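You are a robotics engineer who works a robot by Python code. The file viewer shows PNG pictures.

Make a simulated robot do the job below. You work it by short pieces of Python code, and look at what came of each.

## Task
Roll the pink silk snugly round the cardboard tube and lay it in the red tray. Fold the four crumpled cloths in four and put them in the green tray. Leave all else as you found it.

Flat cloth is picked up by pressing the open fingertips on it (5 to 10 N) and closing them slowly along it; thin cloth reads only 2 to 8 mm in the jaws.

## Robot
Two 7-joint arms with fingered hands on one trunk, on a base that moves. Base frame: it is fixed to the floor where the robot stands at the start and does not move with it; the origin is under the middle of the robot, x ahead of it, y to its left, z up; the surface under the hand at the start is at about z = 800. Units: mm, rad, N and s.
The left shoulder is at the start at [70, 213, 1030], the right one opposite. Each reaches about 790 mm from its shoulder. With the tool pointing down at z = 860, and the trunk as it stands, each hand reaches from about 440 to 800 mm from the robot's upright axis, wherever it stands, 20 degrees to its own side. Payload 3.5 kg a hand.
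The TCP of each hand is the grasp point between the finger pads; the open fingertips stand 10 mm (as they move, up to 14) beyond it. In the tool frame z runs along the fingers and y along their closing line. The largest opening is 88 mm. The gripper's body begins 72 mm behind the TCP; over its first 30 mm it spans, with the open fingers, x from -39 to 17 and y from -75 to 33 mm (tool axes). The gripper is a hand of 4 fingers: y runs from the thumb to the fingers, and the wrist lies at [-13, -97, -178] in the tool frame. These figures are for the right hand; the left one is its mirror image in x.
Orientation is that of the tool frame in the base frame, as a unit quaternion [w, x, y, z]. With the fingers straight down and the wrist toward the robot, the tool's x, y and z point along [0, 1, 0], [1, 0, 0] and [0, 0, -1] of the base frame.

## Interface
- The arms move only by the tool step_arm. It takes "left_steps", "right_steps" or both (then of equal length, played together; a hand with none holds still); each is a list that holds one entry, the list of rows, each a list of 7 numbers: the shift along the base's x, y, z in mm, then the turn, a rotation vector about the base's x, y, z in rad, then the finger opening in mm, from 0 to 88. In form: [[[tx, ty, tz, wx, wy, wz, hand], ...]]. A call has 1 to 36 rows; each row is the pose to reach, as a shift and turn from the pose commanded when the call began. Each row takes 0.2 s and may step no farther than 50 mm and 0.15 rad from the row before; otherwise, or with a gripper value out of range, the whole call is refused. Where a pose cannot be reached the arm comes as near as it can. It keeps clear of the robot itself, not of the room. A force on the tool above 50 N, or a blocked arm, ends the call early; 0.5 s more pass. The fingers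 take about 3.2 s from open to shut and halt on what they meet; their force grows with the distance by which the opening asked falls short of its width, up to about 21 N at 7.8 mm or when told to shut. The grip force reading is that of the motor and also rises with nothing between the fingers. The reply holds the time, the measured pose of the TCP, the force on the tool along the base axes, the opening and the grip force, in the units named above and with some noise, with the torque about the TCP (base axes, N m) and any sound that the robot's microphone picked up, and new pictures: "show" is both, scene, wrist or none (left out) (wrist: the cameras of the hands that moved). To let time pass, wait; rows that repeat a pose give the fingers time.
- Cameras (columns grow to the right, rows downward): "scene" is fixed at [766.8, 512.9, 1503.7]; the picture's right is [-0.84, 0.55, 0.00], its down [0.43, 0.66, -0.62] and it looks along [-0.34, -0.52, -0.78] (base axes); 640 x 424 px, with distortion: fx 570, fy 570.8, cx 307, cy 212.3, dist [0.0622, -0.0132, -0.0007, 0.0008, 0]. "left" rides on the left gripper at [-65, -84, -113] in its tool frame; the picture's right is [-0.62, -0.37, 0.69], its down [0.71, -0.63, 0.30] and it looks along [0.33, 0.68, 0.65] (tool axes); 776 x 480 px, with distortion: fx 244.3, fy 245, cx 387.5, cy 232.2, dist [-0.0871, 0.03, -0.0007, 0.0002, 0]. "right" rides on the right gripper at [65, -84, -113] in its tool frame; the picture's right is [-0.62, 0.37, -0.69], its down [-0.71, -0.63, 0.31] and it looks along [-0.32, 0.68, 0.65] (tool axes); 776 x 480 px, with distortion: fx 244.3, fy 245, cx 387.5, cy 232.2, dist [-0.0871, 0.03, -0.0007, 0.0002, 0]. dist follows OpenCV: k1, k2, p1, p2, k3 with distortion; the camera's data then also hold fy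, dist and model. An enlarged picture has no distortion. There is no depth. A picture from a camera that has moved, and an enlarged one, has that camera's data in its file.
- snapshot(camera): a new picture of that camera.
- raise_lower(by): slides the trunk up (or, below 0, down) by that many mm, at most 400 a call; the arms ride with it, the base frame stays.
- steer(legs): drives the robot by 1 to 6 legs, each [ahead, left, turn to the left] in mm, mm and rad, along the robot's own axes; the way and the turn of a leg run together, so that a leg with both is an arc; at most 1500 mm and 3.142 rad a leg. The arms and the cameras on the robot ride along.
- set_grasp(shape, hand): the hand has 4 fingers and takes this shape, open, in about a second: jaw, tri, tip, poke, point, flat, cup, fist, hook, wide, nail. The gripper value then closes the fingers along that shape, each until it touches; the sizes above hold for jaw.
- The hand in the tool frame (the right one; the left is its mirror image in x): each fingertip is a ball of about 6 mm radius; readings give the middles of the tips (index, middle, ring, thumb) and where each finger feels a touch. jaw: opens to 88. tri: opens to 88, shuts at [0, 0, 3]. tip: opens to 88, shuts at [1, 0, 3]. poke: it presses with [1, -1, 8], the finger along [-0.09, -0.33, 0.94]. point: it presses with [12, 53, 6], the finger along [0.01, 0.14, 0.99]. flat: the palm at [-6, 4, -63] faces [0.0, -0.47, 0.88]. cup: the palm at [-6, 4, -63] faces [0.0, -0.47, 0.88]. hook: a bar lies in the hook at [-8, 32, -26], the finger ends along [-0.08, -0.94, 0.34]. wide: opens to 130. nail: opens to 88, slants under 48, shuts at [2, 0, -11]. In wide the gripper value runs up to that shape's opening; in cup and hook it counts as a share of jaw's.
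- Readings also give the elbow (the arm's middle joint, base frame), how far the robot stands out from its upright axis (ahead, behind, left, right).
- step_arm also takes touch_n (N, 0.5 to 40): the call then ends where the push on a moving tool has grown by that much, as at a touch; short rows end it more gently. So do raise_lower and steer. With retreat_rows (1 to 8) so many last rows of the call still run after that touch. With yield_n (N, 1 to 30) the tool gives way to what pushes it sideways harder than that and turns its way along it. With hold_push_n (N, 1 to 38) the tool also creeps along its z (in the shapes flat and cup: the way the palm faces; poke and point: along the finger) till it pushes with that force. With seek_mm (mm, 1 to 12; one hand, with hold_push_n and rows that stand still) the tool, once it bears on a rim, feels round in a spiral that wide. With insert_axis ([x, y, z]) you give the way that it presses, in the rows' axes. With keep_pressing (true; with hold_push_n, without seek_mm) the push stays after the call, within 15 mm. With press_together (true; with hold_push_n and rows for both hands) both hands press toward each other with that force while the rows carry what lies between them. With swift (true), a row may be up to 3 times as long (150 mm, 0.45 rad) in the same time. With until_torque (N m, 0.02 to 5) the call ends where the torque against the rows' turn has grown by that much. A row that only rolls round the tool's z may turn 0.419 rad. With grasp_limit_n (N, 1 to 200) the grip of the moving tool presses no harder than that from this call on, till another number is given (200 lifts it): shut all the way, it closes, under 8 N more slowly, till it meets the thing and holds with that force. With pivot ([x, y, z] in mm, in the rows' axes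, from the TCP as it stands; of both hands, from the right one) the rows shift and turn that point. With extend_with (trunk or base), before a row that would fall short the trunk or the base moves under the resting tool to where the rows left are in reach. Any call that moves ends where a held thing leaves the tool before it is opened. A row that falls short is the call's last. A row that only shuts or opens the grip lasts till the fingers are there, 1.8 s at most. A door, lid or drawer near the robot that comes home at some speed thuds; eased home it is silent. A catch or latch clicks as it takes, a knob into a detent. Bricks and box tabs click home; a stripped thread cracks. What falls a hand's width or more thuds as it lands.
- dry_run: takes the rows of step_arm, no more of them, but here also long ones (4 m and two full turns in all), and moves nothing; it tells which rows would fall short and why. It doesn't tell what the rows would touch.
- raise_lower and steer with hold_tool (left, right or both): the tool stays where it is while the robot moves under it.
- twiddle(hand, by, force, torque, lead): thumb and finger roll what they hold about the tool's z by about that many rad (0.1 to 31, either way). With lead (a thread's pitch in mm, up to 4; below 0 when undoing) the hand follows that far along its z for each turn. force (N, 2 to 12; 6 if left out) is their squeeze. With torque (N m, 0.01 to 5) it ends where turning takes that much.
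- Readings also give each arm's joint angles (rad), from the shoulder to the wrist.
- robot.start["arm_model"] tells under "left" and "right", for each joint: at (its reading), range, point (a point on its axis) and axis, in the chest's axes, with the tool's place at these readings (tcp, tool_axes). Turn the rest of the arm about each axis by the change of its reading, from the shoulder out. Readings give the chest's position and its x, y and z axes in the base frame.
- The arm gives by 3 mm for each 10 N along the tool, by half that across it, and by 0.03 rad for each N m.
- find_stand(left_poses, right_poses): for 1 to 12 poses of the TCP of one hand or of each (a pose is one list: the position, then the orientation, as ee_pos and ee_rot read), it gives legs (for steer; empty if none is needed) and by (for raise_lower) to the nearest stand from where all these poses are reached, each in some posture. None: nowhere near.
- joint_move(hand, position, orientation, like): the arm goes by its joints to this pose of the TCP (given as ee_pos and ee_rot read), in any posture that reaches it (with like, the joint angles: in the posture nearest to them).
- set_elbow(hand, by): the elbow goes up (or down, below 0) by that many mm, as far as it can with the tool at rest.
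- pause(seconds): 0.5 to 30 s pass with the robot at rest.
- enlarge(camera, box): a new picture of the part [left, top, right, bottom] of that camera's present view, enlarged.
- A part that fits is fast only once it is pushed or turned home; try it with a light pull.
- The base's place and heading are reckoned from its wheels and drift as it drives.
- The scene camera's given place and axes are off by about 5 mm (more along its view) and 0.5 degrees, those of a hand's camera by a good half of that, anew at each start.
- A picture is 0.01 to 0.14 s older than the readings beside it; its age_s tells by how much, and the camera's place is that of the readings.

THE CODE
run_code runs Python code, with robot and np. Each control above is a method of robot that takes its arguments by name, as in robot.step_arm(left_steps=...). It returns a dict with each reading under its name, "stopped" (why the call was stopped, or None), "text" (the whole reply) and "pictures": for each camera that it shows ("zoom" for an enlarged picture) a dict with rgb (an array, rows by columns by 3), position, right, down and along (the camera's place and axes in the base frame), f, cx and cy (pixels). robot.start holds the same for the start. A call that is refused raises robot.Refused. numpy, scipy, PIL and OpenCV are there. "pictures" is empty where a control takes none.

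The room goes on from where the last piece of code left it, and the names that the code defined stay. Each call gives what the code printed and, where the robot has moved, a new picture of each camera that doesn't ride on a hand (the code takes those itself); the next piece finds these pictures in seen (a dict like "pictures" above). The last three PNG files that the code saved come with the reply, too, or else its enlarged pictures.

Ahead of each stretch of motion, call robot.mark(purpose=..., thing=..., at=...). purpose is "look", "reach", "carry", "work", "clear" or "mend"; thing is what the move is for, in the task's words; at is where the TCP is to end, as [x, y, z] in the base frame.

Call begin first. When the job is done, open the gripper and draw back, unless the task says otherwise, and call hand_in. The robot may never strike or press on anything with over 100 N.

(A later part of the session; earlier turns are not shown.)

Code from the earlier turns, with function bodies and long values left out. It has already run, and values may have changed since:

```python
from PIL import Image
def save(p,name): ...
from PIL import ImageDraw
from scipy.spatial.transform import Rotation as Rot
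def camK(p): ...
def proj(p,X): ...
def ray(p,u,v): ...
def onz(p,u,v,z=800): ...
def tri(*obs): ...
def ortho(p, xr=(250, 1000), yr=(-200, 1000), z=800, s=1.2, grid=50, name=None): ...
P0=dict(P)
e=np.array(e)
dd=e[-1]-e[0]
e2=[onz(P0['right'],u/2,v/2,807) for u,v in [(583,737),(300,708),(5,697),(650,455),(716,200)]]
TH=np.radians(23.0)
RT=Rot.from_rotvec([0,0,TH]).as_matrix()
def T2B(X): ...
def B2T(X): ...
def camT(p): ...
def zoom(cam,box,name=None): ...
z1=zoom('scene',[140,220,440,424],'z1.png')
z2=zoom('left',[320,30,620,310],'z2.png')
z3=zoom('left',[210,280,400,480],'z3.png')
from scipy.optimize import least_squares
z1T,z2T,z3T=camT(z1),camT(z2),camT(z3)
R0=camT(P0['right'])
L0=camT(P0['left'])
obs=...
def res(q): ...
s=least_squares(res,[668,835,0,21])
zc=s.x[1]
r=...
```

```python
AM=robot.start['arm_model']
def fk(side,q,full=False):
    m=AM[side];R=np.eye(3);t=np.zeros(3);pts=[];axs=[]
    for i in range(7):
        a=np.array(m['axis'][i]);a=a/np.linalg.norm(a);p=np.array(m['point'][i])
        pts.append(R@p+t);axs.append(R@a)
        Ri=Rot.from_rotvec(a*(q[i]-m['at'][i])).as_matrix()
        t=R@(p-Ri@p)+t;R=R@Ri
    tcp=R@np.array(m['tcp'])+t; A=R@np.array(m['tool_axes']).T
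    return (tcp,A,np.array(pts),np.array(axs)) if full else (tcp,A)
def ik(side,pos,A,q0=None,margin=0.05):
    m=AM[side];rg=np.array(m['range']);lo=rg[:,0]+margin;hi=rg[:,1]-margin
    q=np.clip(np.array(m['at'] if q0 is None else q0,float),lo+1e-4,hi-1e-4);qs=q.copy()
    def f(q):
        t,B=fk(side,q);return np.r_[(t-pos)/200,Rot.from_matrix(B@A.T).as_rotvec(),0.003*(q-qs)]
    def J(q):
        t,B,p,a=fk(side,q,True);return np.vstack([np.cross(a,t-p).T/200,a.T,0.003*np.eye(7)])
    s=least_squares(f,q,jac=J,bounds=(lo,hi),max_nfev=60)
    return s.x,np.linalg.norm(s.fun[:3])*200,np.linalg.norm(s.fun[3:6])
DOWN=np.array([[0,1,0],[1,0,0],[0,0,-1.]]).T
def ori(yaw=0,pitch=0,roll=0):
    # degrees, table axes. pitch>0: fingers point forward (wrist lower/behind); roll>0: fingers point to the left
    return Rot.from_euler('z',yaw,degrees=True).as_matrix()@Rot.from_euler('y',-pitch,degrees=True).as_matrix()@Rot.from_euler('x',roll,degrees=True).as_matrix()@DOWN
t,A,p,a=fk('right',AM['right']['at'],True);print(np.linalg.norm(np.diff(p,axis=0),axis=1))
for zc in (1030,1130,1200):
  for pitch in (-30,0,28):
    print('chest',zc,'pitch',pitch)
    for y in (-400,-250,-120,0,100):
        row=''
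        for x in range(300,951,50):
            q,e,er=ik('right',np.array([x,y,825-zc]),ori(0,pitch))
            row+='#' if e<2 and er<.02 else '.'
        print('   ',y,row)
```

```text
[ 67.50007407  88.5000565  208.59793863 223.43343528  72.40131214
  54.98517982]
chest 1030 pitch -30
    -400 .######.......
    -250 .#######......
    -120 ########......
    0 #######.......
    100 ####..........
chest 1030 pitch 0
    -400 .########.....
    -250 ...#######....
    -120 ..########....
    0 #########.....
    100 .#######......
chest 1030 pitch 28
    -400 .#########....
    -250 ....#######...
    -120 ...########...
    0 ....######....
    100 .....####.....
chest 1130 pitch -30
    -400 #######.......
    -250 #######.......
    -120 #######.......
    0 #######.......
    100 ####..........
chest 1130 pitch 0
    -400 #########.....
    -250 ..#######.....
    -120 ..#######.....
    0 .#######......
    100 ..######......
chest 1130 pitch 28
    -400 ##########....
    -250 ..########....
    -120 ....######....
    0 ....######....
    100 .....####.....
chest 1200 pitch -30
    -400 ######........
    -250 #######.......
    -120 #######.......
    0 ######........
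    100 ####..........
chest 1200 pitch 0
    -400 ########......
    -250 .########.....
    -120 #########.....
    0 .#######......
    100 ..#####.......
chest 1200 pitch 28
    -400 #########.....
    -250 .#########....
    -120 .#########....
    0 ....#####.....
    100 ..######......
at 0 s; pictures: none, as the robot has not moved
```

```python
ST={}
def upd(r):
    for k,v in r.items():
        if k not in('pictures','text','arm_model'): ST[k]=v
    return r
upd(robot.start)
def q2A(q): return Rot.from_quat([q[1],q[2],q[3],q[0]]).as_matrix()
def A2q(A): return np.roll(Rot.from_matrix(A).as_quat(),1)
def pos(s): return B2T(ST[s+'_ee_pos'])
def rot(s): return RT.T@q2A(ST[s+'_ee_rot'])
def ypr(A):
    e=Rot.from_matrix(A@DOWN.T).as_euler('ZYX',degrees=True);return np.round([e[0],-e[1],e[2]],1)
def base():
    b=ST['robot x, y, heading'];p=B2T([b[0],b[1],0]);return np.array([p[0],p[1],b[2]-TH])
def show(sides=('left','right')):
    print('t',ST['time'],'stopped:',ST.get('stopped'),'base',base().round(3),'chest z',ST['chest position'][2])
    for s in sides:
        print(' ',s,pos(s).round(1),ypr(rot(s)),'F',B2T(ST[s+'_contact_force']).round(1),'w',ST[s+'_gripper_width'],'g',ST[s+'_grasp_force'],'q',np.round(ST[s+'_joint angles'],2))
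def drive(X,Y,h=0,**kw):
    b=base();th=h-b[2];c,s=np.cos(b[2]),np.sin(b[2]);d=np.array([[c,s],[-s,c]])@(np.array([X,Y])-b[:2])
    if abs(th)>1e-4:
        V=np.array([[np.sin(th),-(1-np.cos(th))],[1-np.cos(th),np.sin(th)]])/th;d=np.linalg.solve(V,d)
    r=upd(robot.steer(legs=[[float(d[0]),float(d[1]),float(th)]],**kw));return r
def mark(purpose,thing,at): robot.mark(purpose=purpose,thing=thing,at=[float(round(v)) for v in T2B(at)])
def snap(c): 
    r=robot.snapshot(camera=c);return camT(r['pictures'][c])
mark('reach','cardboard tube',[575,181,1054])
r=drive(20,260,0);print(r['text']);show()
L1,R1=snap('left'),snap('right')
save(L1,'a.png')
ortho(L1,xr=(380,1050),yr=(-300,900),z=807,s=1.1,name='b.png');ortho(R1,xr=(380,1050),yr=(-400,600),z=807,s=1.3,name='c.png')
```

```text
time: 2.6
left_ee_pos: [199.9, 721.7, 999.5]
left_ee_rot: [0.001, 0.553, 0.833, -0.005]
left_contact_force: [-0.5, 0.0, 0.3]
left_torque: [0.0, -0.04, 0.0]
left_gripper_width: 87.7
left_grasp_force: 0.1
left_shape: jaw
left_fingertips: [[-4.5, 49.7, 2.3], [9.2, 49.8, 3.3], [22.8, 50.2, 0.0], [-0.3, -50.1, 0.3]]
left_joint angles: [2.808, 1.11, 0.897, 2.046, 1.339, -0.173, -0.7]
left_elbow: [-142.2, 735.1, 1166.9]
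right_ee_pos: [456.4, 394.7, 1054.2]
right_ee_rot: [-0.001, 0.551, 0.834, 0.002]
right_contact_force: [0.0, 0.1, 0.1]
right_torque: [-0.02, 0.0, 0.0]
right_gripper_width: 87.7
right_grasp_force: 0.1
right_shape: jaw
right_fingertips: [[4.8, 48.4, 1.8], [-9.7, 49.5, 2.6], [-22.0, 50.2, 0.1], [0.3, -49.8, 0.4]]
right_joint angles: [2.608, 0.192, 0.895, 1.504, 0.991, -0.415, -0.264]
right_elbow: [228.0, 116.1, 1272.9]
trunk travel left (down, up): [-593.0, 247.0]
robot x, y, heading: [-85.8, 252.5, 0.402]
stands out: [620.0, 260.0, 540.0, 320.0]
chest position: [-83.4, 253.9, 1029.7]
chest axes: [[0.9207, 0.3903, -0.0026], [-0.3903, 0.9207, -0.001], [0.002, 0.0019, 1.0]]
t 2.6 stopped: None base [1.96800e+01 2.65952e+02 1.00000e-03] chest z 1029.7
  left [466.  586.2 999.5] [-0.2 -0.4 -0.4] F [-0.5  0.2  0.3] w 87.7 g 0.1 q [ 2.81  1.11  0.9   2.05  1.34 -0.17 -0.7 ]
  right [ 574.3  185.  1054.2] [0.1 0.1 0.2] F [0.  0.1 0.1] w 87.7 g 0.1 q [ 2.61  0.19  0.9   1.5   0.99 -0.42 -0.26]
at 3 s; pictures: scene, a.png, b.png, c.png
```

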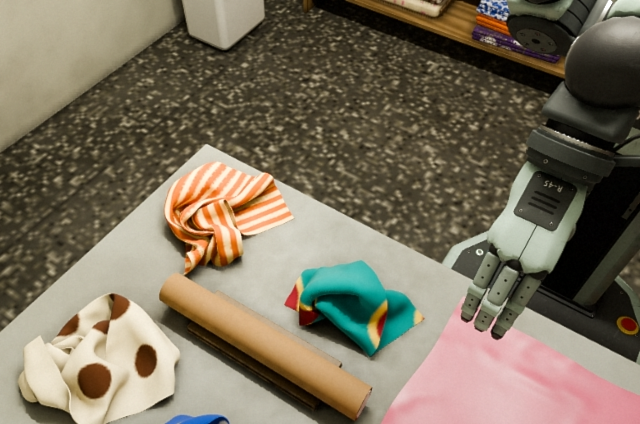

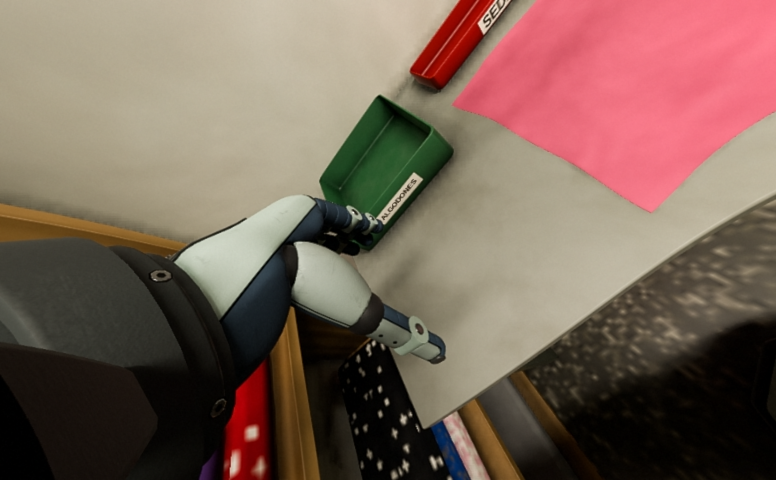

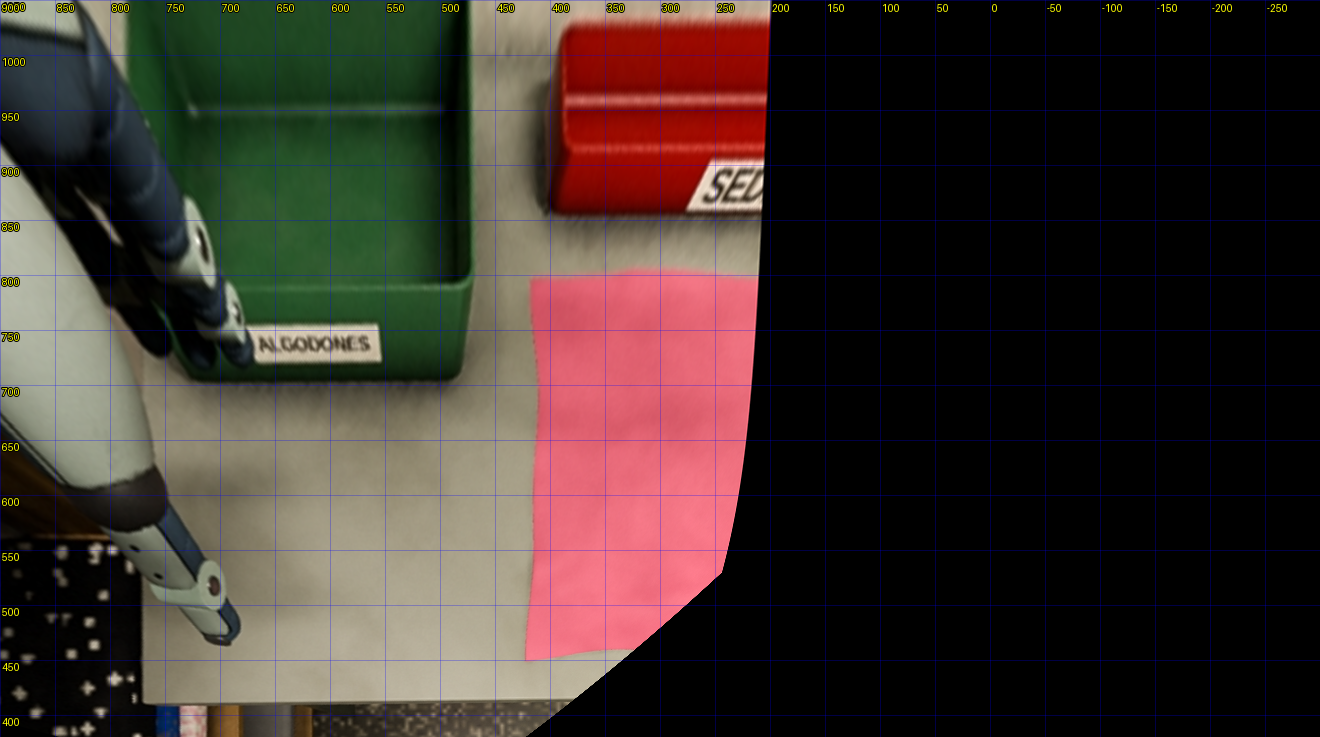

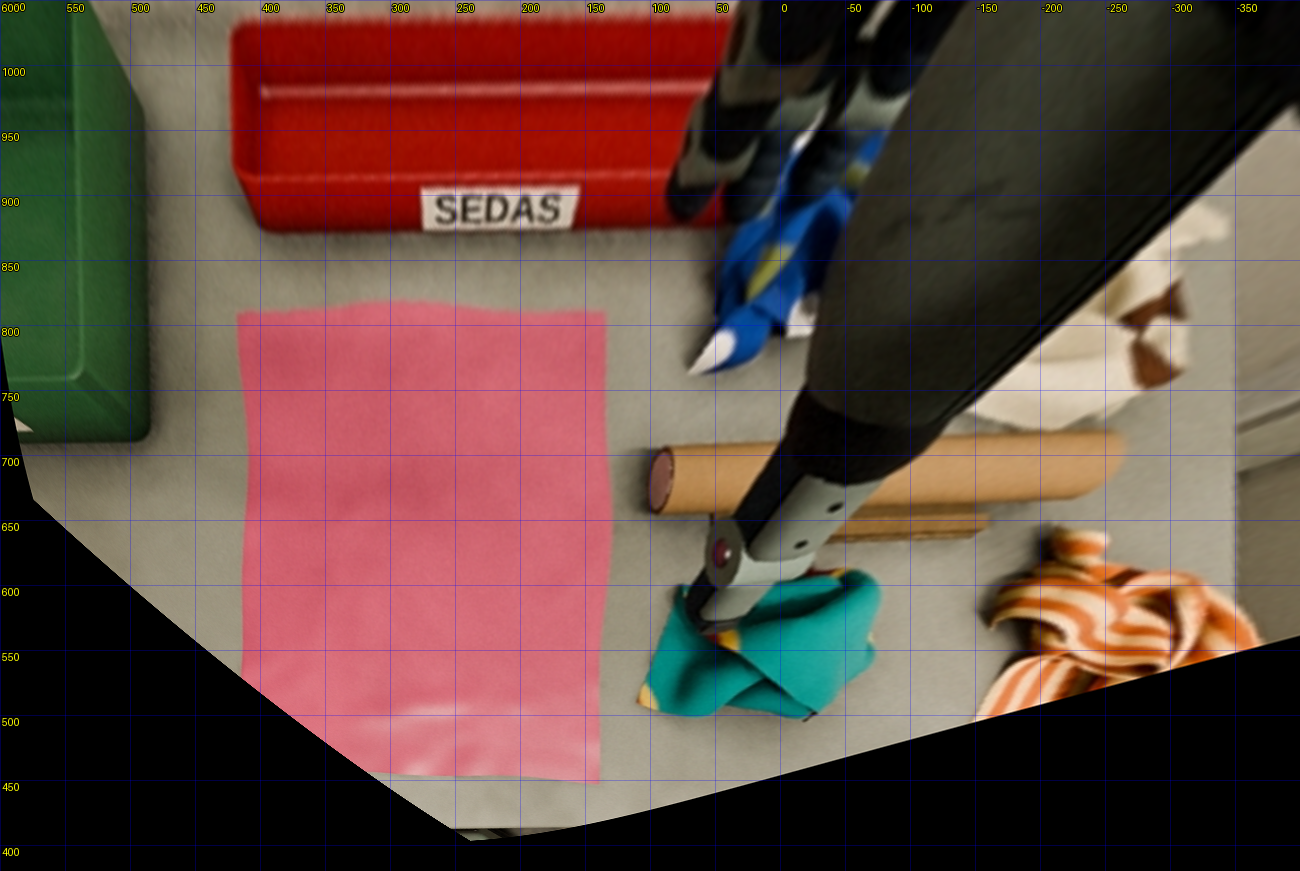

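```python
def big(p,name,k=2):
    im=Image.fromarray(p['rgb']); im.resize((im.width*k,im.height*k),Image.LANCZOS).save(name)
def zoomT(cam,box,name=None):
    return camT(zoom(cam,box,name))
big(L1,'a.png');big(R1,'b.png')
uv=proj(R1,[[668,100,834],[668,-190,834]]);print(uv)
u,v=uv[0];zr=zoomT('right',[u-65,v-40,u+65,v+40],'c.png')
```

```text
[[342.33025535 293.99509794]
 [440.51004992 382.65516902]]
at 3 s; pictures: a.png, b.png, c.png
```

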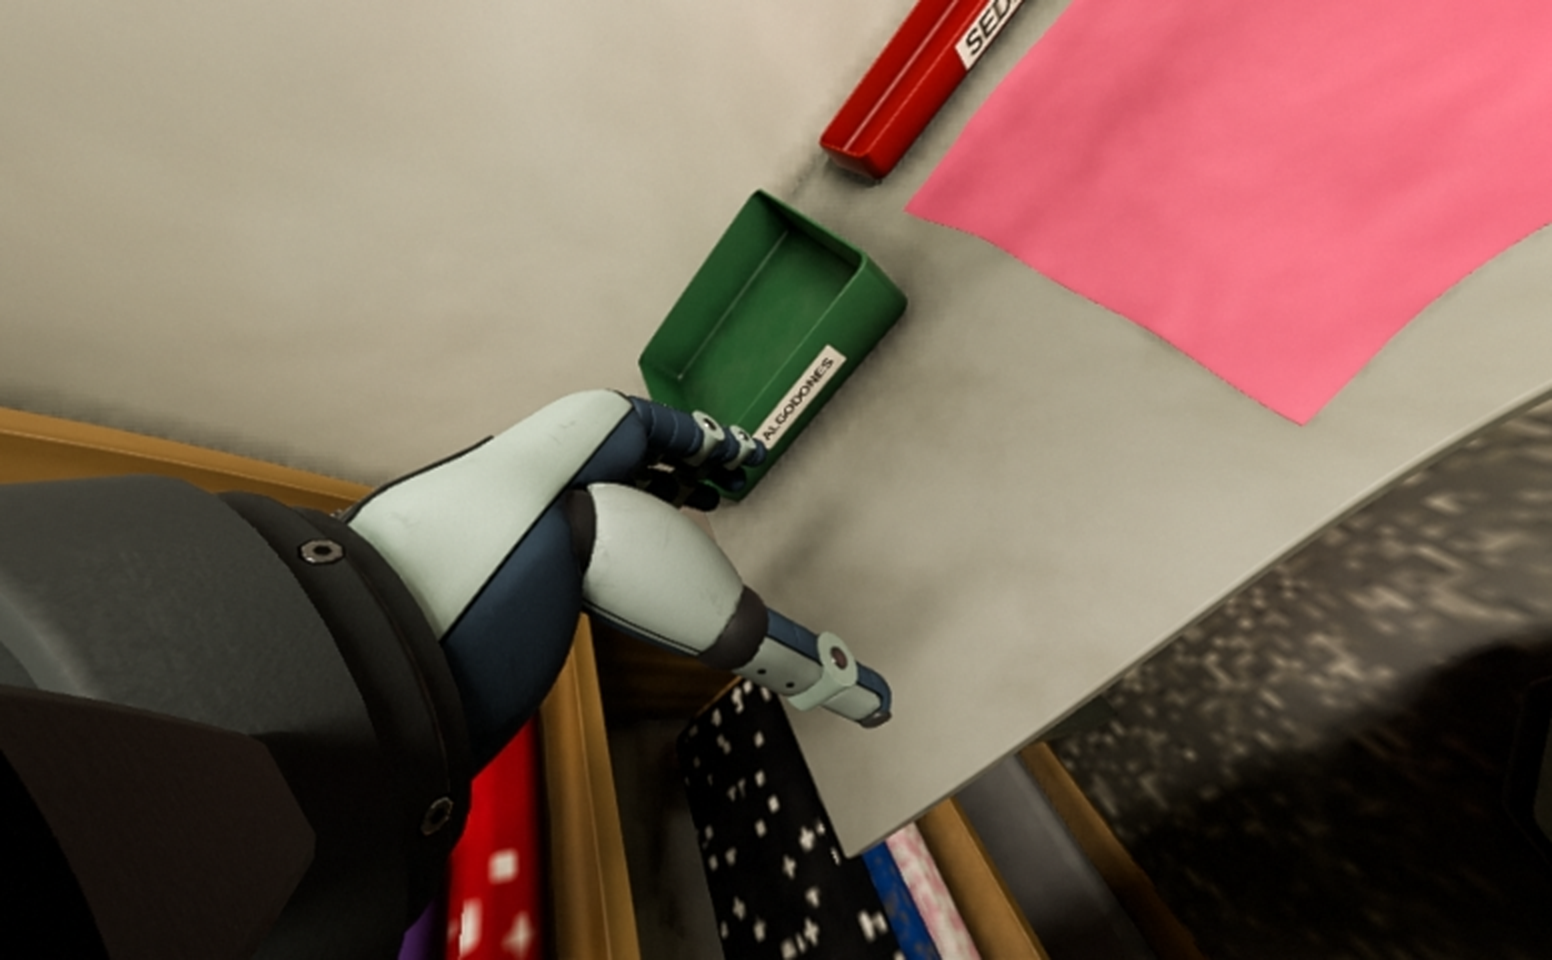

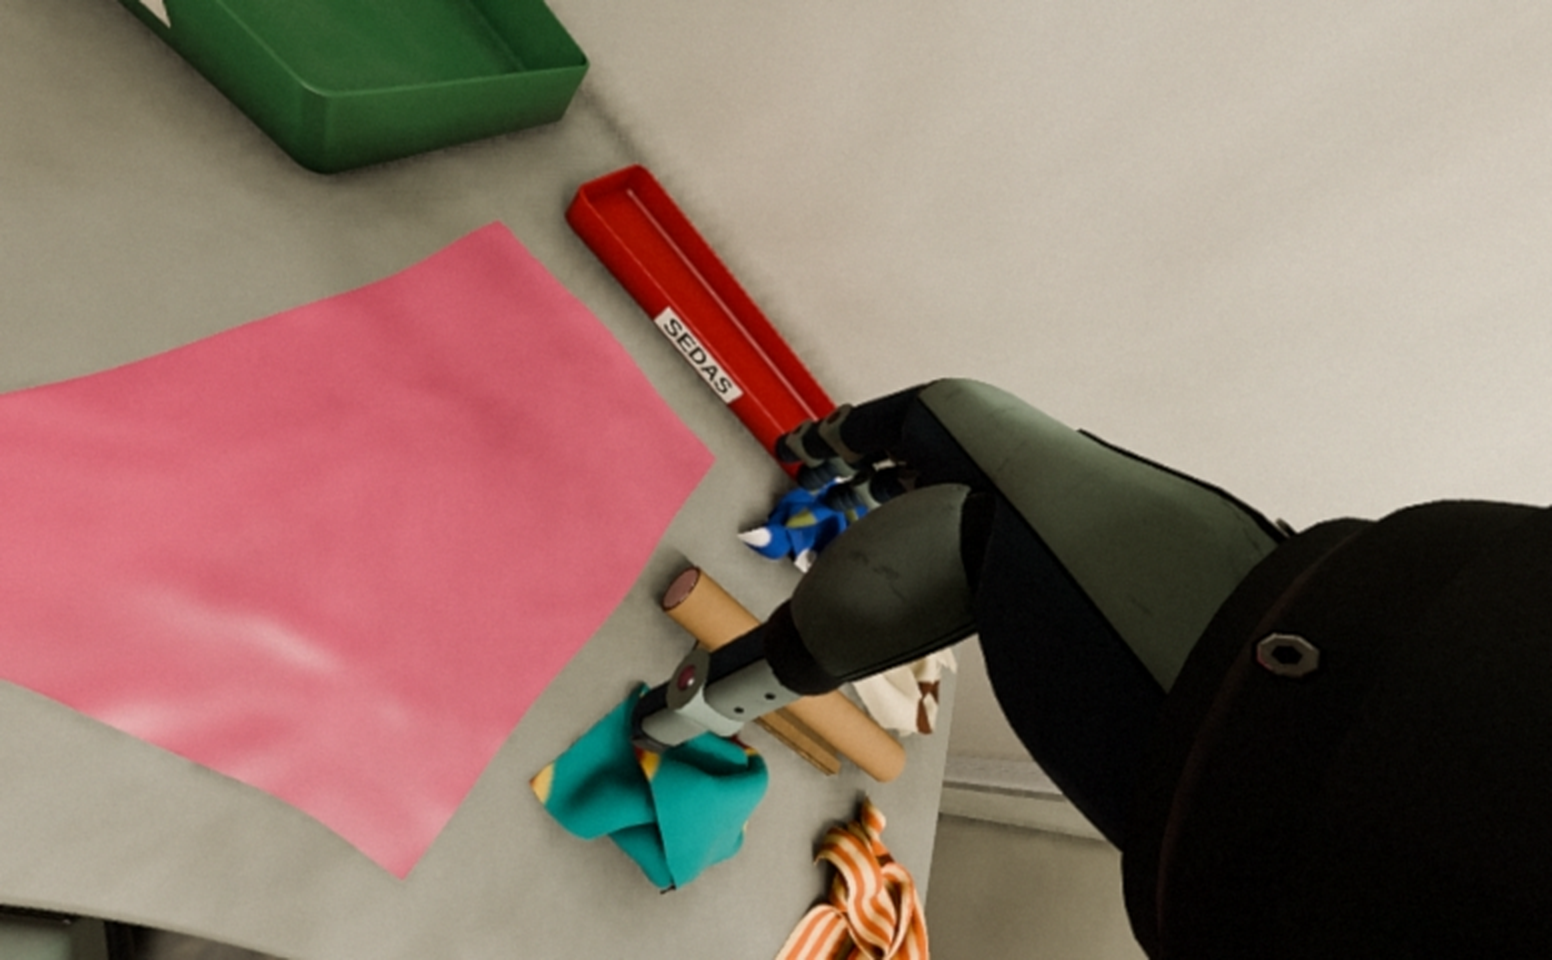

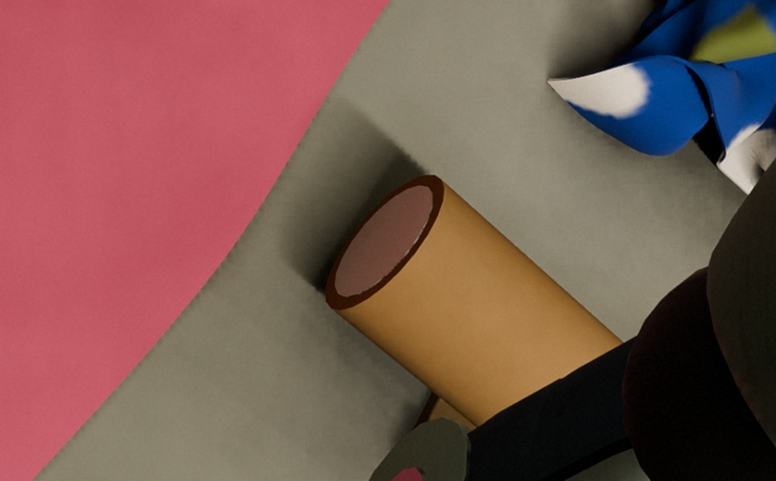

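```python
from scipy.spatial.transform import Slerp
GR={'left':88.,'right':88.}
def _dense(p0,A0,g0,wps,m=40):
    Ps=[np.array(p0,float)];As=[A0];Gs=[g0]
    for w in wps:
        w=list(w)+[None]*(3-len(w))
        Ps.append(Ps[-1] if w[0] is None else np.array(w[0],float));As.append(As[-1] if w[1] is None else w[1]);Gs.append(Gs[-1] if w[2] is None else w[2])
    return np.array(Ps),Rot.from_matrix(np.array(As)),np.array(Gs,float)
def plan(L=None,R=None,v=35.,w=0.12,gv=8.,n=None,smooth=1,ease=True,hold=0):
    D={}
    for s,wp in(('left',L),('right',R)):
        if wp: D[s]=_dense(pos(s),rot(s),GR[s],wp)
    K=max(len(d[0]) for d in D.values())
    for s in list(D):
        Pp,Aa,Gg=D[s]
        if len(Pp)!=K:   # spread the shorter list over the same time
            tt=np.linspace(0,len(Pp)-1,K);ii=np.arange(len(Pp))
            D[s]=(np.array([np.interp(tt,ii,Pp[:,j]) for j in range(3)]).T,Slerp(ii,Aa)(tt),np.interp(tt,ii,Gg))
    dur=np.zeros(K-1)
    for Pp,Aa,Gg in D.values():
        dur=np.maximum.reduce([dur,np.linalg.norm(np.diff(Pp,axis=0),axis=1)/v,(Aa[1:]*Aa[:-1].inv()).magnitude()/w,abs(np.diff(Gg))/gv])
    dur=np.maximum(dur,1e-3);tk=np.r_[0,np.cumsum(dur)];Tt=tk[-1]
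    N=n or int(np.ceil(Tt+(1.2 if ease and Tt>1.5 else 0)-1e-6));N=max(N,1)
    if ease and N>=3:
        sp=np.ones(N);sp[0]=.5;sp[-1]=.35
        if N>=6: sp[-2]=.8
        ts=np.cumsum(sp)/sp.sum()*Tt
    else: ts=np.arange(1,N+1)/N*Tt
    ts=np.clip(ts,0,Tt);out={}
    for s,(Pp,Aa,Gg) in D.items():
        f=lambda t:np.array([np.interp(t,tk,Pp[:,j]) for j in range(3)]).T
        if smooth:
            hw=np.minimum(smooth*0.8,np.minimum(ts,Tt-ts));Q=np.mean([f(ts+hw*a) for a in np.linspace(-1,1,9)],axis=0)
        else: Q=f(ts)
        AA=Slerp(tk,Aa)(ts);G=np.interp(ts,tk,Gg)
        out[s]=[(Q[i],AA[i].as_matrix(),G[i]) for i in range(N)]+[(Q[-1],AA[-1].as_matrix(),G[-1])]*hold
    return out
def rows_of(s,seq):
    p0,A0=pos(s),rot(s)
    return [[float(x) for x in np.r_[T2B(p-p0),T2B(Rot.from_matrix(A@A0.T).as_rotvec()),np.clip(g,0,88)]] for p,A,g in seq]
def dry(pl):
    r=robot.dry_run(**{s+'_steps':[rows_of(s,q[:36] if len(q)<=36 else [q[int(i)] for i in np.linspace(0,len(q)-1,36)])] for s,q in pl.items()});return r
def play(pl,**kw):
    N=len(next(iter(pl.values())));r=None
    nch=int(np.ceil(N/36));ed=np.linspace(0,N,nch+1).astype(int)
    for a,b in zip(ed[:-1],ed[1:]):
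        r=upd(robot.step_arm(**{s+'_steps':[rows_of(s,q[a:b])] for s,q in pl.items()},**kw))
        for s,q in pl.items(): GR[s]=float(q[b-1][2])
        if r['stopped']: print('STOPPED:',r['stopped']);break
    return r
print('shelf foot',onz(L1,520,372,60).round(),onz(L1,595,478,60).round())
print('tube end',onz(zr,386,242,834).round(1),'far end',onz(R1,886/2,762/2,834).round(1))
obs=[(zr,450,187),(zr,615,339),(zr,345,317),(zr,470,421),(R1,895/2,738/2),(R1,870/2,777/2)]
s=least_squares(lambda q:res([q[0],834,q[1],q[2]]),[668,0,21]);print(s.x,np.round(s.fun,1))
for nm,p,u,v in [('nr',R1,404/2,882/2),('fr',R1,715/2,459/2),('fl',R1,499/2,221/2),('flL',L1,905/2,211/2),('nl',L1,1304/2,426/2)]: print(nm,onz(p,u,v,808).round(1))
print(tri((R1,499/2,221/2),(L1,905/2,211/2)))
pl=plan(R=[([668,-40,900],ori(-1.5),66)]);print(len(pl['right']));print(dry(pl)['text'])
```

```text
shelf foot [458. 855.  60.] [165. 861.  60.]
tube end [665.4 102.4 834. ] far end [ 674.5 -196.8  834. ]
[ 6.69167507e+02 -3.52025476e-02  2.19607360e+01] [-0.1 -0.8 -0.5 -0.2  0.9  0.7]
nr [446.3 137.6 808. ]
fr [807.7 134.  808. ]
fl [807.7 415.5 808. ]
flL [790.2 418.5 808. ]
nl [447.8 422.6 808. ]
(array([809.1, 416.2, 799.4]), [4.9, 4.9])
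10
every row is in reach
right fingertips at the last pose, as now bent (base frame): [[673.0, 246.0, 899.0], [679.0, 233.0, 898.0], [685.0, 220.0, 901.0], [583.0, 205.0, 899.0]]
at 3 s; pictures: scene
```

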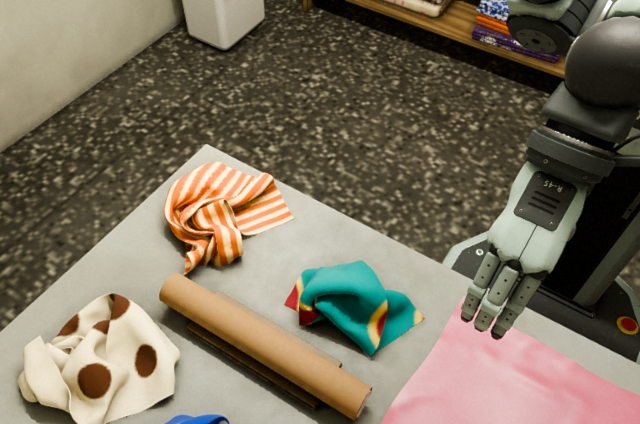

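```python
def go(L=None,R=None,v=35.,w=0.12,gv=8.,n=None,smooth=1,ease=True,hold=0,**kw):
    return play(plan(L,R,v,w,gv,n,smooth,ease,hold),**kw)
mark('reach','cardboard tube',[670,-40,836])
r=go(R=[([670,-40,895],ori(1.7),66)]);show(['right'])
R2=snap('right');S2=snap('scene')
def tips(s):
    return pos(s)+np.array(ST[s+'_fingertips'])[:,:3]@rot(s).T
def overlay(p,pts,name,k=2,col=(0,255,0)):
    im=Image.fromarray(p['rgb']); im=im.resize((im.width*k,im.height*k),Image.LANCZOS);dr=ImageDraw.Draw(im)
    for u,v in proj(p,np.array(pts,float)):
        u=(u+.5)*k;v=(v+.5)*k;dr.ellipse([u-3,v-3,u+3,v+3],outline=col,width=2)
    im.save(name)
pts=list(tips('right'))+[[669-.03*y,y,834] for y in(-195,-40,102)]
overlay(R2,pts,'a.png')
u,v=proj(S2,pos('right'));zs=zoomT('scene',[u-110,v-60,u+110,v+85]);overlay(zs,pts,'b.png')
print(tips('right').round(1))
```

```text
t 5.1 stopped: None base [1.96800e+01 2.65952e+02 1.00000e-03] chest z 1029.5
  right [670.  -40.8 894.4] [ 1.7 -0.1  0.1] F [ 0.2 -0.1 -0.1] w 66.2 g 0.0 q [ 2.26  0.56  0.55  1.31  0.58 -0.27 -0.72]
[[708.8 -34.9 890.4]
 [708.8 -48.2 892.1]
 [708.8 -62.4 894.8]
 [630.6 -42.2 891.9]]
at 5 s; pictures: scene, a.png, b.png
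```

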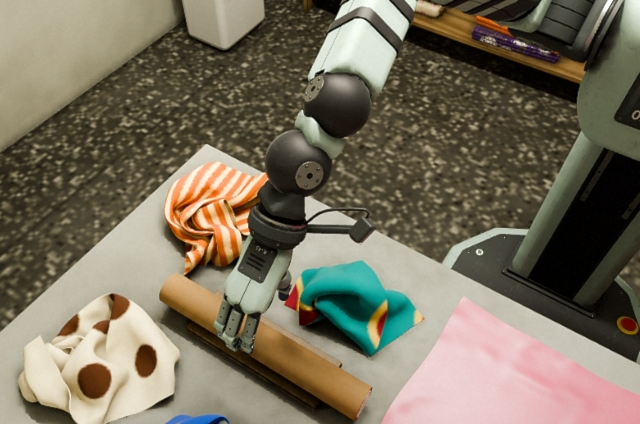

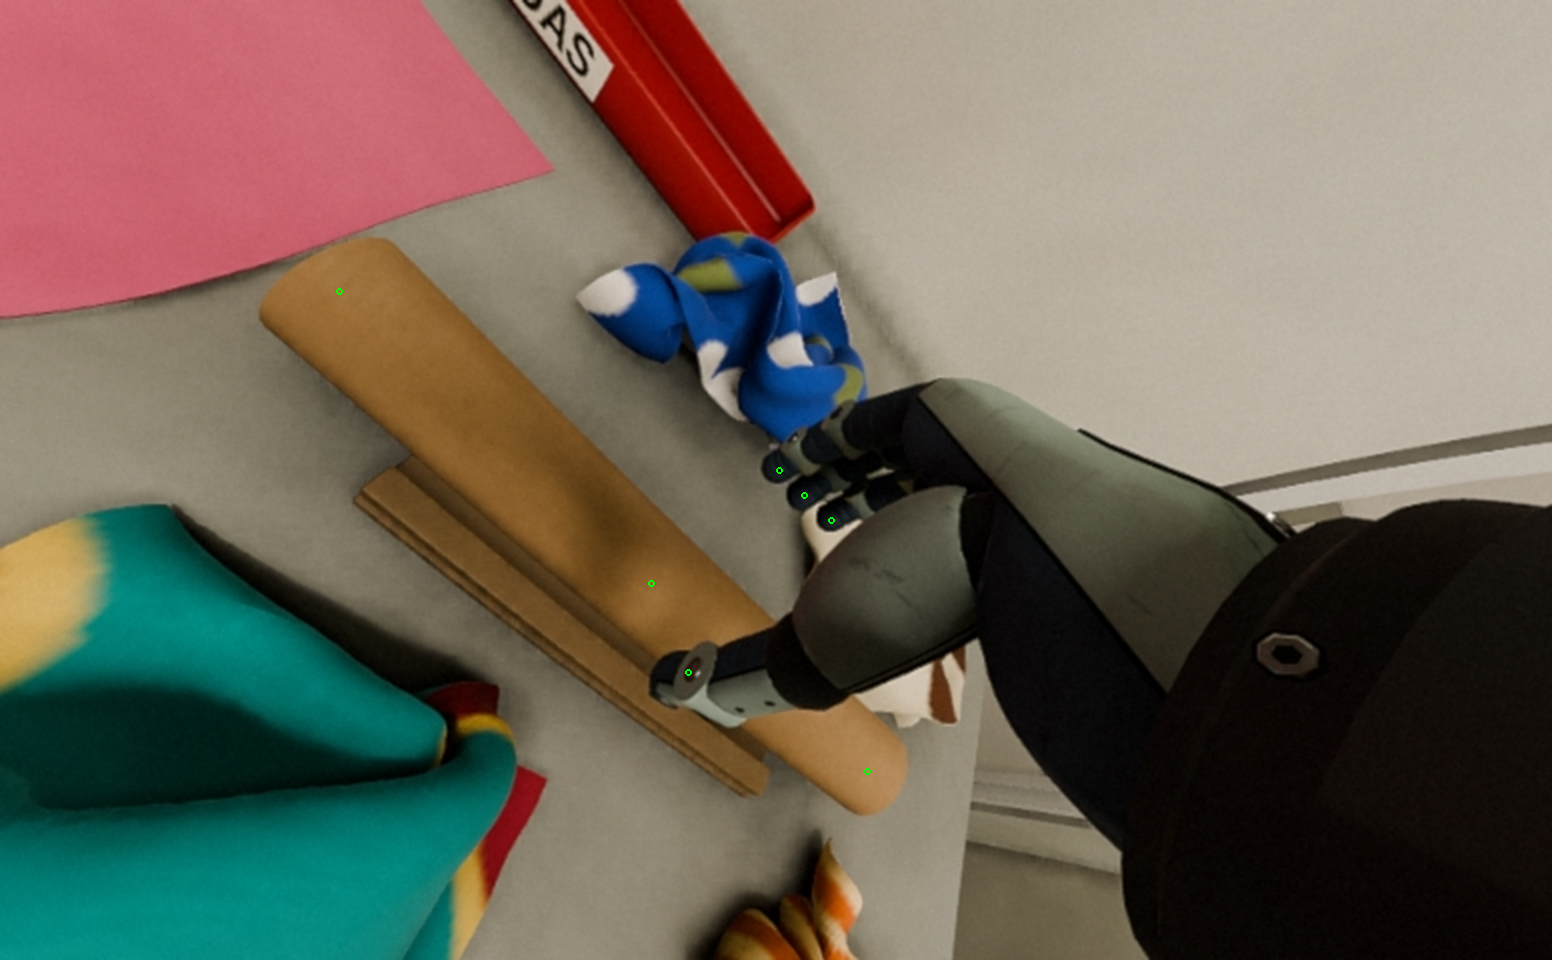

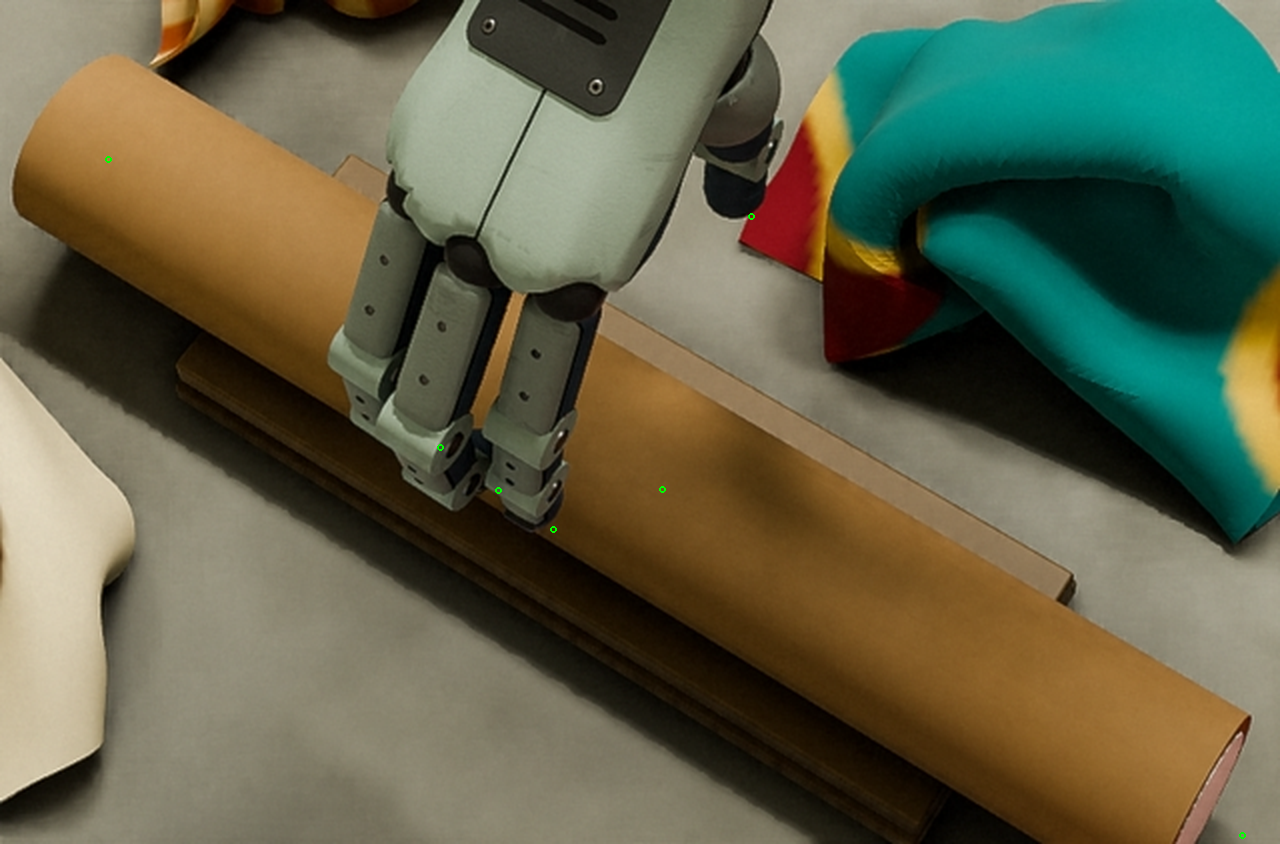

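```python
obs=[(zr,450,187),(zr,615,339),(zr,345,317),(zr,470,421),(R1,895/2,738/2),(R1,870/2,777/2),
(R2,397/2,245/2),(R2,600/2,454/2),(R2,770/2,612/2),(R2,892/2,730/2),(R2,268/2,329/2),(R2,412/2,455/2),(R2,648/2,661/2),(R2,848/2,808/2)]
s=least_squares(res,[668,834,0,21]);print(s.x,np.round(s.fun,1))
print('silk fr',tri((R1,715/2,459/2),(R2,555/2,170/2)))
print('blue corner',tri((zr,547,80),(R2,576/2,296/2)))
zc=s.x[1]
print(onz(zr,386,242,zc),onz(R2,328/2,280/2,zc),onz(R2,871/2,772/2,zc),onz(R1,883/2,757/2,zc))
print('rest corner',tri((R1,836/2,774/2),(R2,752/2,797/2)))
```

```text
[ 6.67202674e+02  8.38633599e+02 -3.64477801e-02  2.16780669e+01] [-0.4 -1.2 -0.2  0.   0.4  1.3  0.6 -0.8  1.2  0.2 -0.9 -0.4  1.5 -1.3]
silk fr (array([809.4, 133.4, 808.1]), [1.4, 1.4])
blue corner (array([762.8,  71.7, 807.8]), [0.6, 0.6])
[662.96016539 104.49770006 838.63359944] [663.77491227 103.76452061 838.63359944] [ 673.69852386 -192.76483264  838.63359944] [ 673.90007107 -184.05608089  838.63359944]
rest corner (array([ 633. , -133.7,  829.5]), [0.1, 0.1])
at 5 s; pictures: none, as the robot has not moved
```

```python
r=go(R=[([668.7,-40,837],ori(2.0),58)],v=20);show(['right'])
r=go(R=[(None,None,30)],gv=7,ease=False,hold=2,grasp_limit_n=10);show(['right']);print(ST['right_fingertips']);print(r['text'][-900:])
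```

```text
t 7.3 stopped: None base [1.97190e+01 2.66044e+02 1.00000e-03] chest z 1029.7
  right [667.4 -40.4 838.4] [ 2.  -0.1  0.1] F [ 0.1 -0.   0. ] w 58.0 g 0.1 q [ 2.15  0.59  0.57  1.34  0.52 -0.16 -0.74]
t 9.8 stopped: None base [1.97190e+01 2.66044e+02 1.00000e-03] chest z 1029.7
  right [667.8 -39.3 838.2] [ 2.1 -0.1  0.1] F [ 0.2 -0.1  0.1] w 39.4 g 10.3 q [ 2.15  0.59  0.57  1.34  0.52 -0.16 -0.74]
[[4.7, 26.5, 3.0], [-9.6, 26.1, 3.4], [-22.6, 26.4, -0.2], [1.1, -24.7, 2.1]]
_elbow: [-142.2, 735.1, 1166.9]
right_ee_pos: [630.1, 224.8, 838.2]
right_ee_rot: [-0.001, 0.537, 0.844, 0.0]
right_contact_force: [0.2, 0.0, 0.1]
right_mean force: [0.19, 0.02, 0.04]
right_torque: [0.01, 0.01, 0.02]
right_gripper_width: 39.4
right_grasp_force: 10.3
right_shape: jaw
right_fingertips: [[4.7, 26.5, 3.0], [-9.6, 26.1, 3.4], [-22.6, 26.4, -0.2], [1.1, -24.7, 2.1]]
right_touch: [[5.0, 23.7, 4.5], [-8.9, 22.1, 3.1], [-22.8, 22.4, 1.0], [0.0, -20.8, 2.7]]
right_joint angles: [2.149, 0.592, 0.567, 1.34, 0.517, -0.157, -0.735]
right_elbow: [328.9, 31.1, 1147.8]
right joints allow a turn about the tool's z of: [1.222, -1.222]
trunk travel left (down, up): [-593.0, 247.0]
robot x, y, heading: [-85.8, 252.6, 0.402]
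stands out: [700.0, 260.0, 540.0, 440.0]
chest position: [-82.9, 253.5, 1029.7]
chest axes: [[0.9207, 0.3902, -0.0031], [-0.3902, 0.9207, -0.0003], [0.0028, 0.0015, 1.0]]
at 10 s; pictures: scene
```

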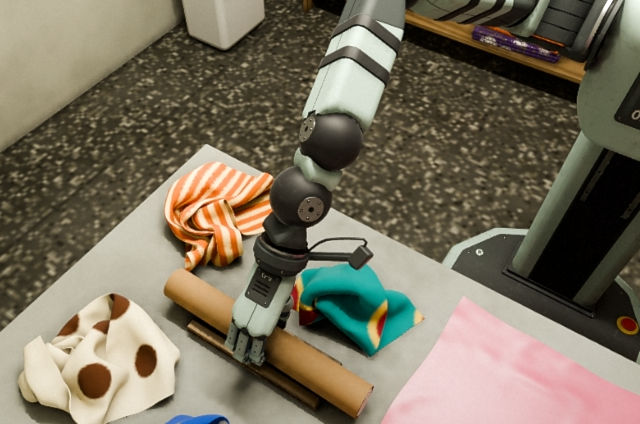

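```python
mark('carry','cardboard tube',[570,282,832])
pl=plan(R=[([668,-38,890],None,None),([650,100,905],ori(0),None),([570,282,865],ori(-0.6),None)])
d=dry(pl);print(d['text'])
if 'every row' in d['text']:
    r=play(pl);show(['right'])
R3=snap('right');L3=snap('left');big(R3,'a.png');big(L3,'b.png')
```

```text
every row is in reach
right fingertips at the last pose, as now bent (base frame): [[437.0, 496.0, 862.0], [442.0, 483.0, 862.0], [447.0, 470.0, 865.0], [391.0, 473.0, 863.0]]
t 12.9 stopped: None base [1.96800e+01 2.65952e+02 1.00000e-03] chest z 1030.3
  right [569.8 281.8 864.9] [-0.4  0.1 -0.2] F [ 0.1  0.1 -0.3] w 38.5 g 10.3 q [ 2.22 -0.04  0.94  1.59  0.95  0.01  0.06]
at 13 s; pictures: scene, a.png, b.png
```

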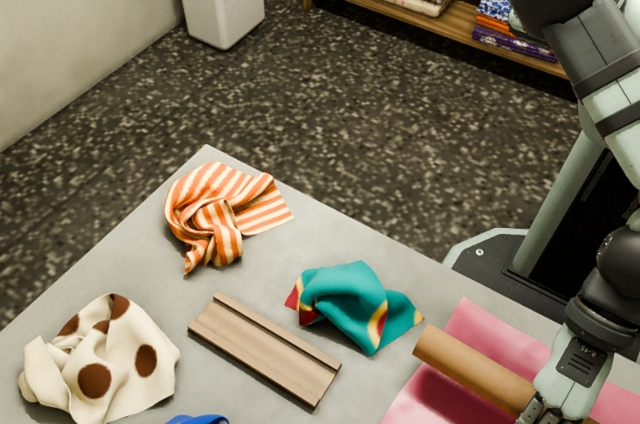

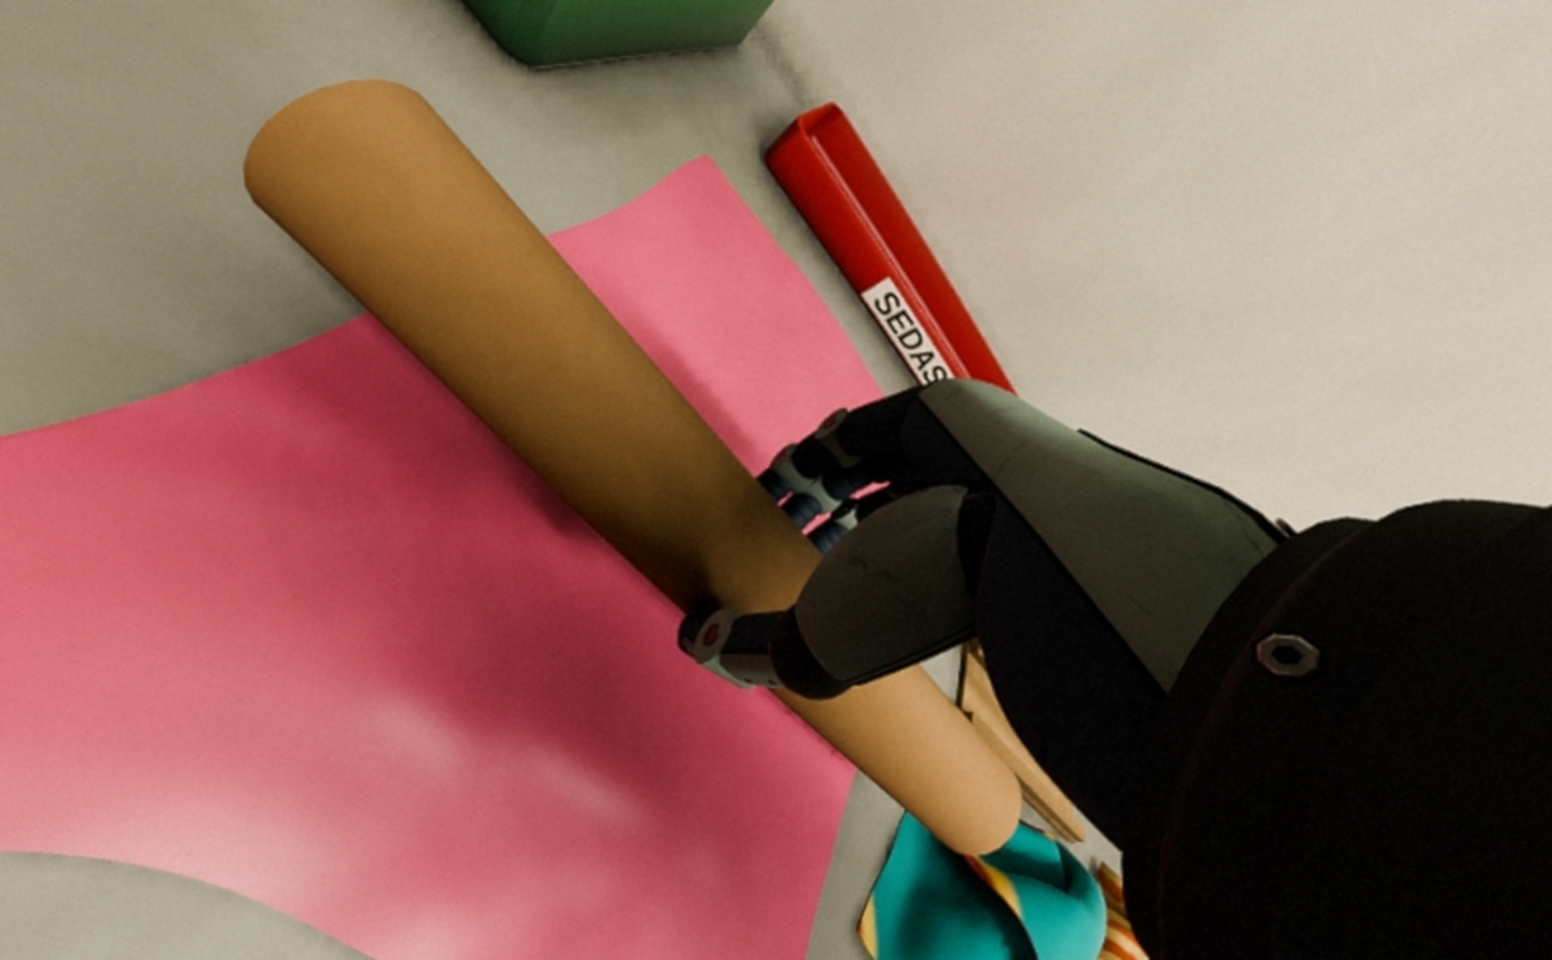

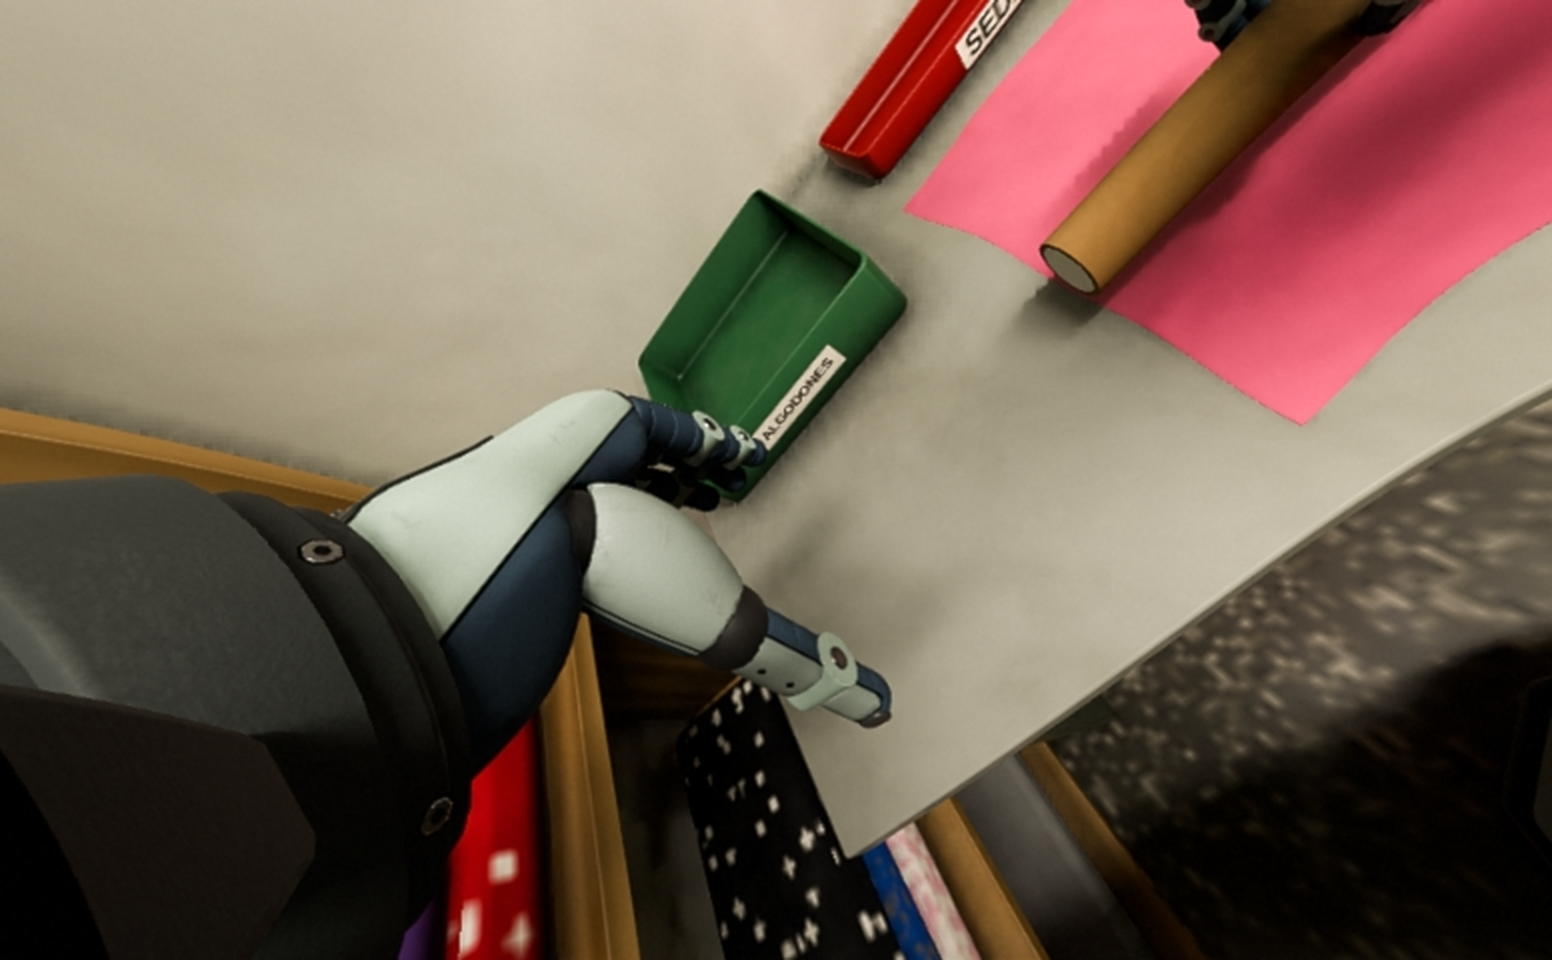

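```python
def cylfit(obs,x0,rfix=None,yc=280):
    def f(q):
        a=np.array([q[0],yc,q[1]]);d=np.array([q[2],1,q[3]]);d/=np.linalg.norm(d);out=[]
        for p,u,v in obs:
            c,w=ray(p,u,v);n=np.cross(w,d);n/=np.linalg.norm(n);out.append(abs((a-c)@n)-(rfix or q[4]))
        return out
    s=least_squares(f,x0);return s.x,np.round(s.fun,1)
obs=[(R3,u/2-.25,v/2-.25) for u,v in[(428,102),(549,237),(758,482),(972,722),(1010,772),(258,207),(368,315),(684,611),(779,694),(950,845)]]
x,f=cylfit(obs,[570,865,0,0],21.7);print(x,f)
def onaxis(p,u,v,x,yc=280):
    a=np.array([x[0],yc,x[1]]);d=np.array([x[2],1,x[3]]);c,w=ray(p,u,v)
    t=np.linalg.lstsq(np.array([d,-w]).T,c-a,rcond=None)[0];return (a+d*t[0]).round(1),(c+w*t[1]).round(1)
print(onaxis(L3,1069/2,269/2,x))
circ=lambda y:[[x[0]+x[2]*(y-280)+21.7*np.cos(a),y,x[1]+x[3]*(y-280)+21.7*np.sin(a)] for a in np.linspace(0,6.28,24)]
overlay(R3,circ(130)+circ(426),'a.png')
ortho(R3,xr=(400,950),yr=(50,550),z=808,s=1.6,name='b.png')
```

```text
[ 5.67514265e+02  8.59989698e+02 -2.82336971e-03  2.78646908e-02] [-0.4  0.4 -0.2  1.  -0.9 -0.3  0.5  0.  -0.5  0.2]
(array([567.1, 426.2, 864.1]), array([567.1, 426.2, 864.1]))
at 13 s; pictures: a.png, b.png
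```

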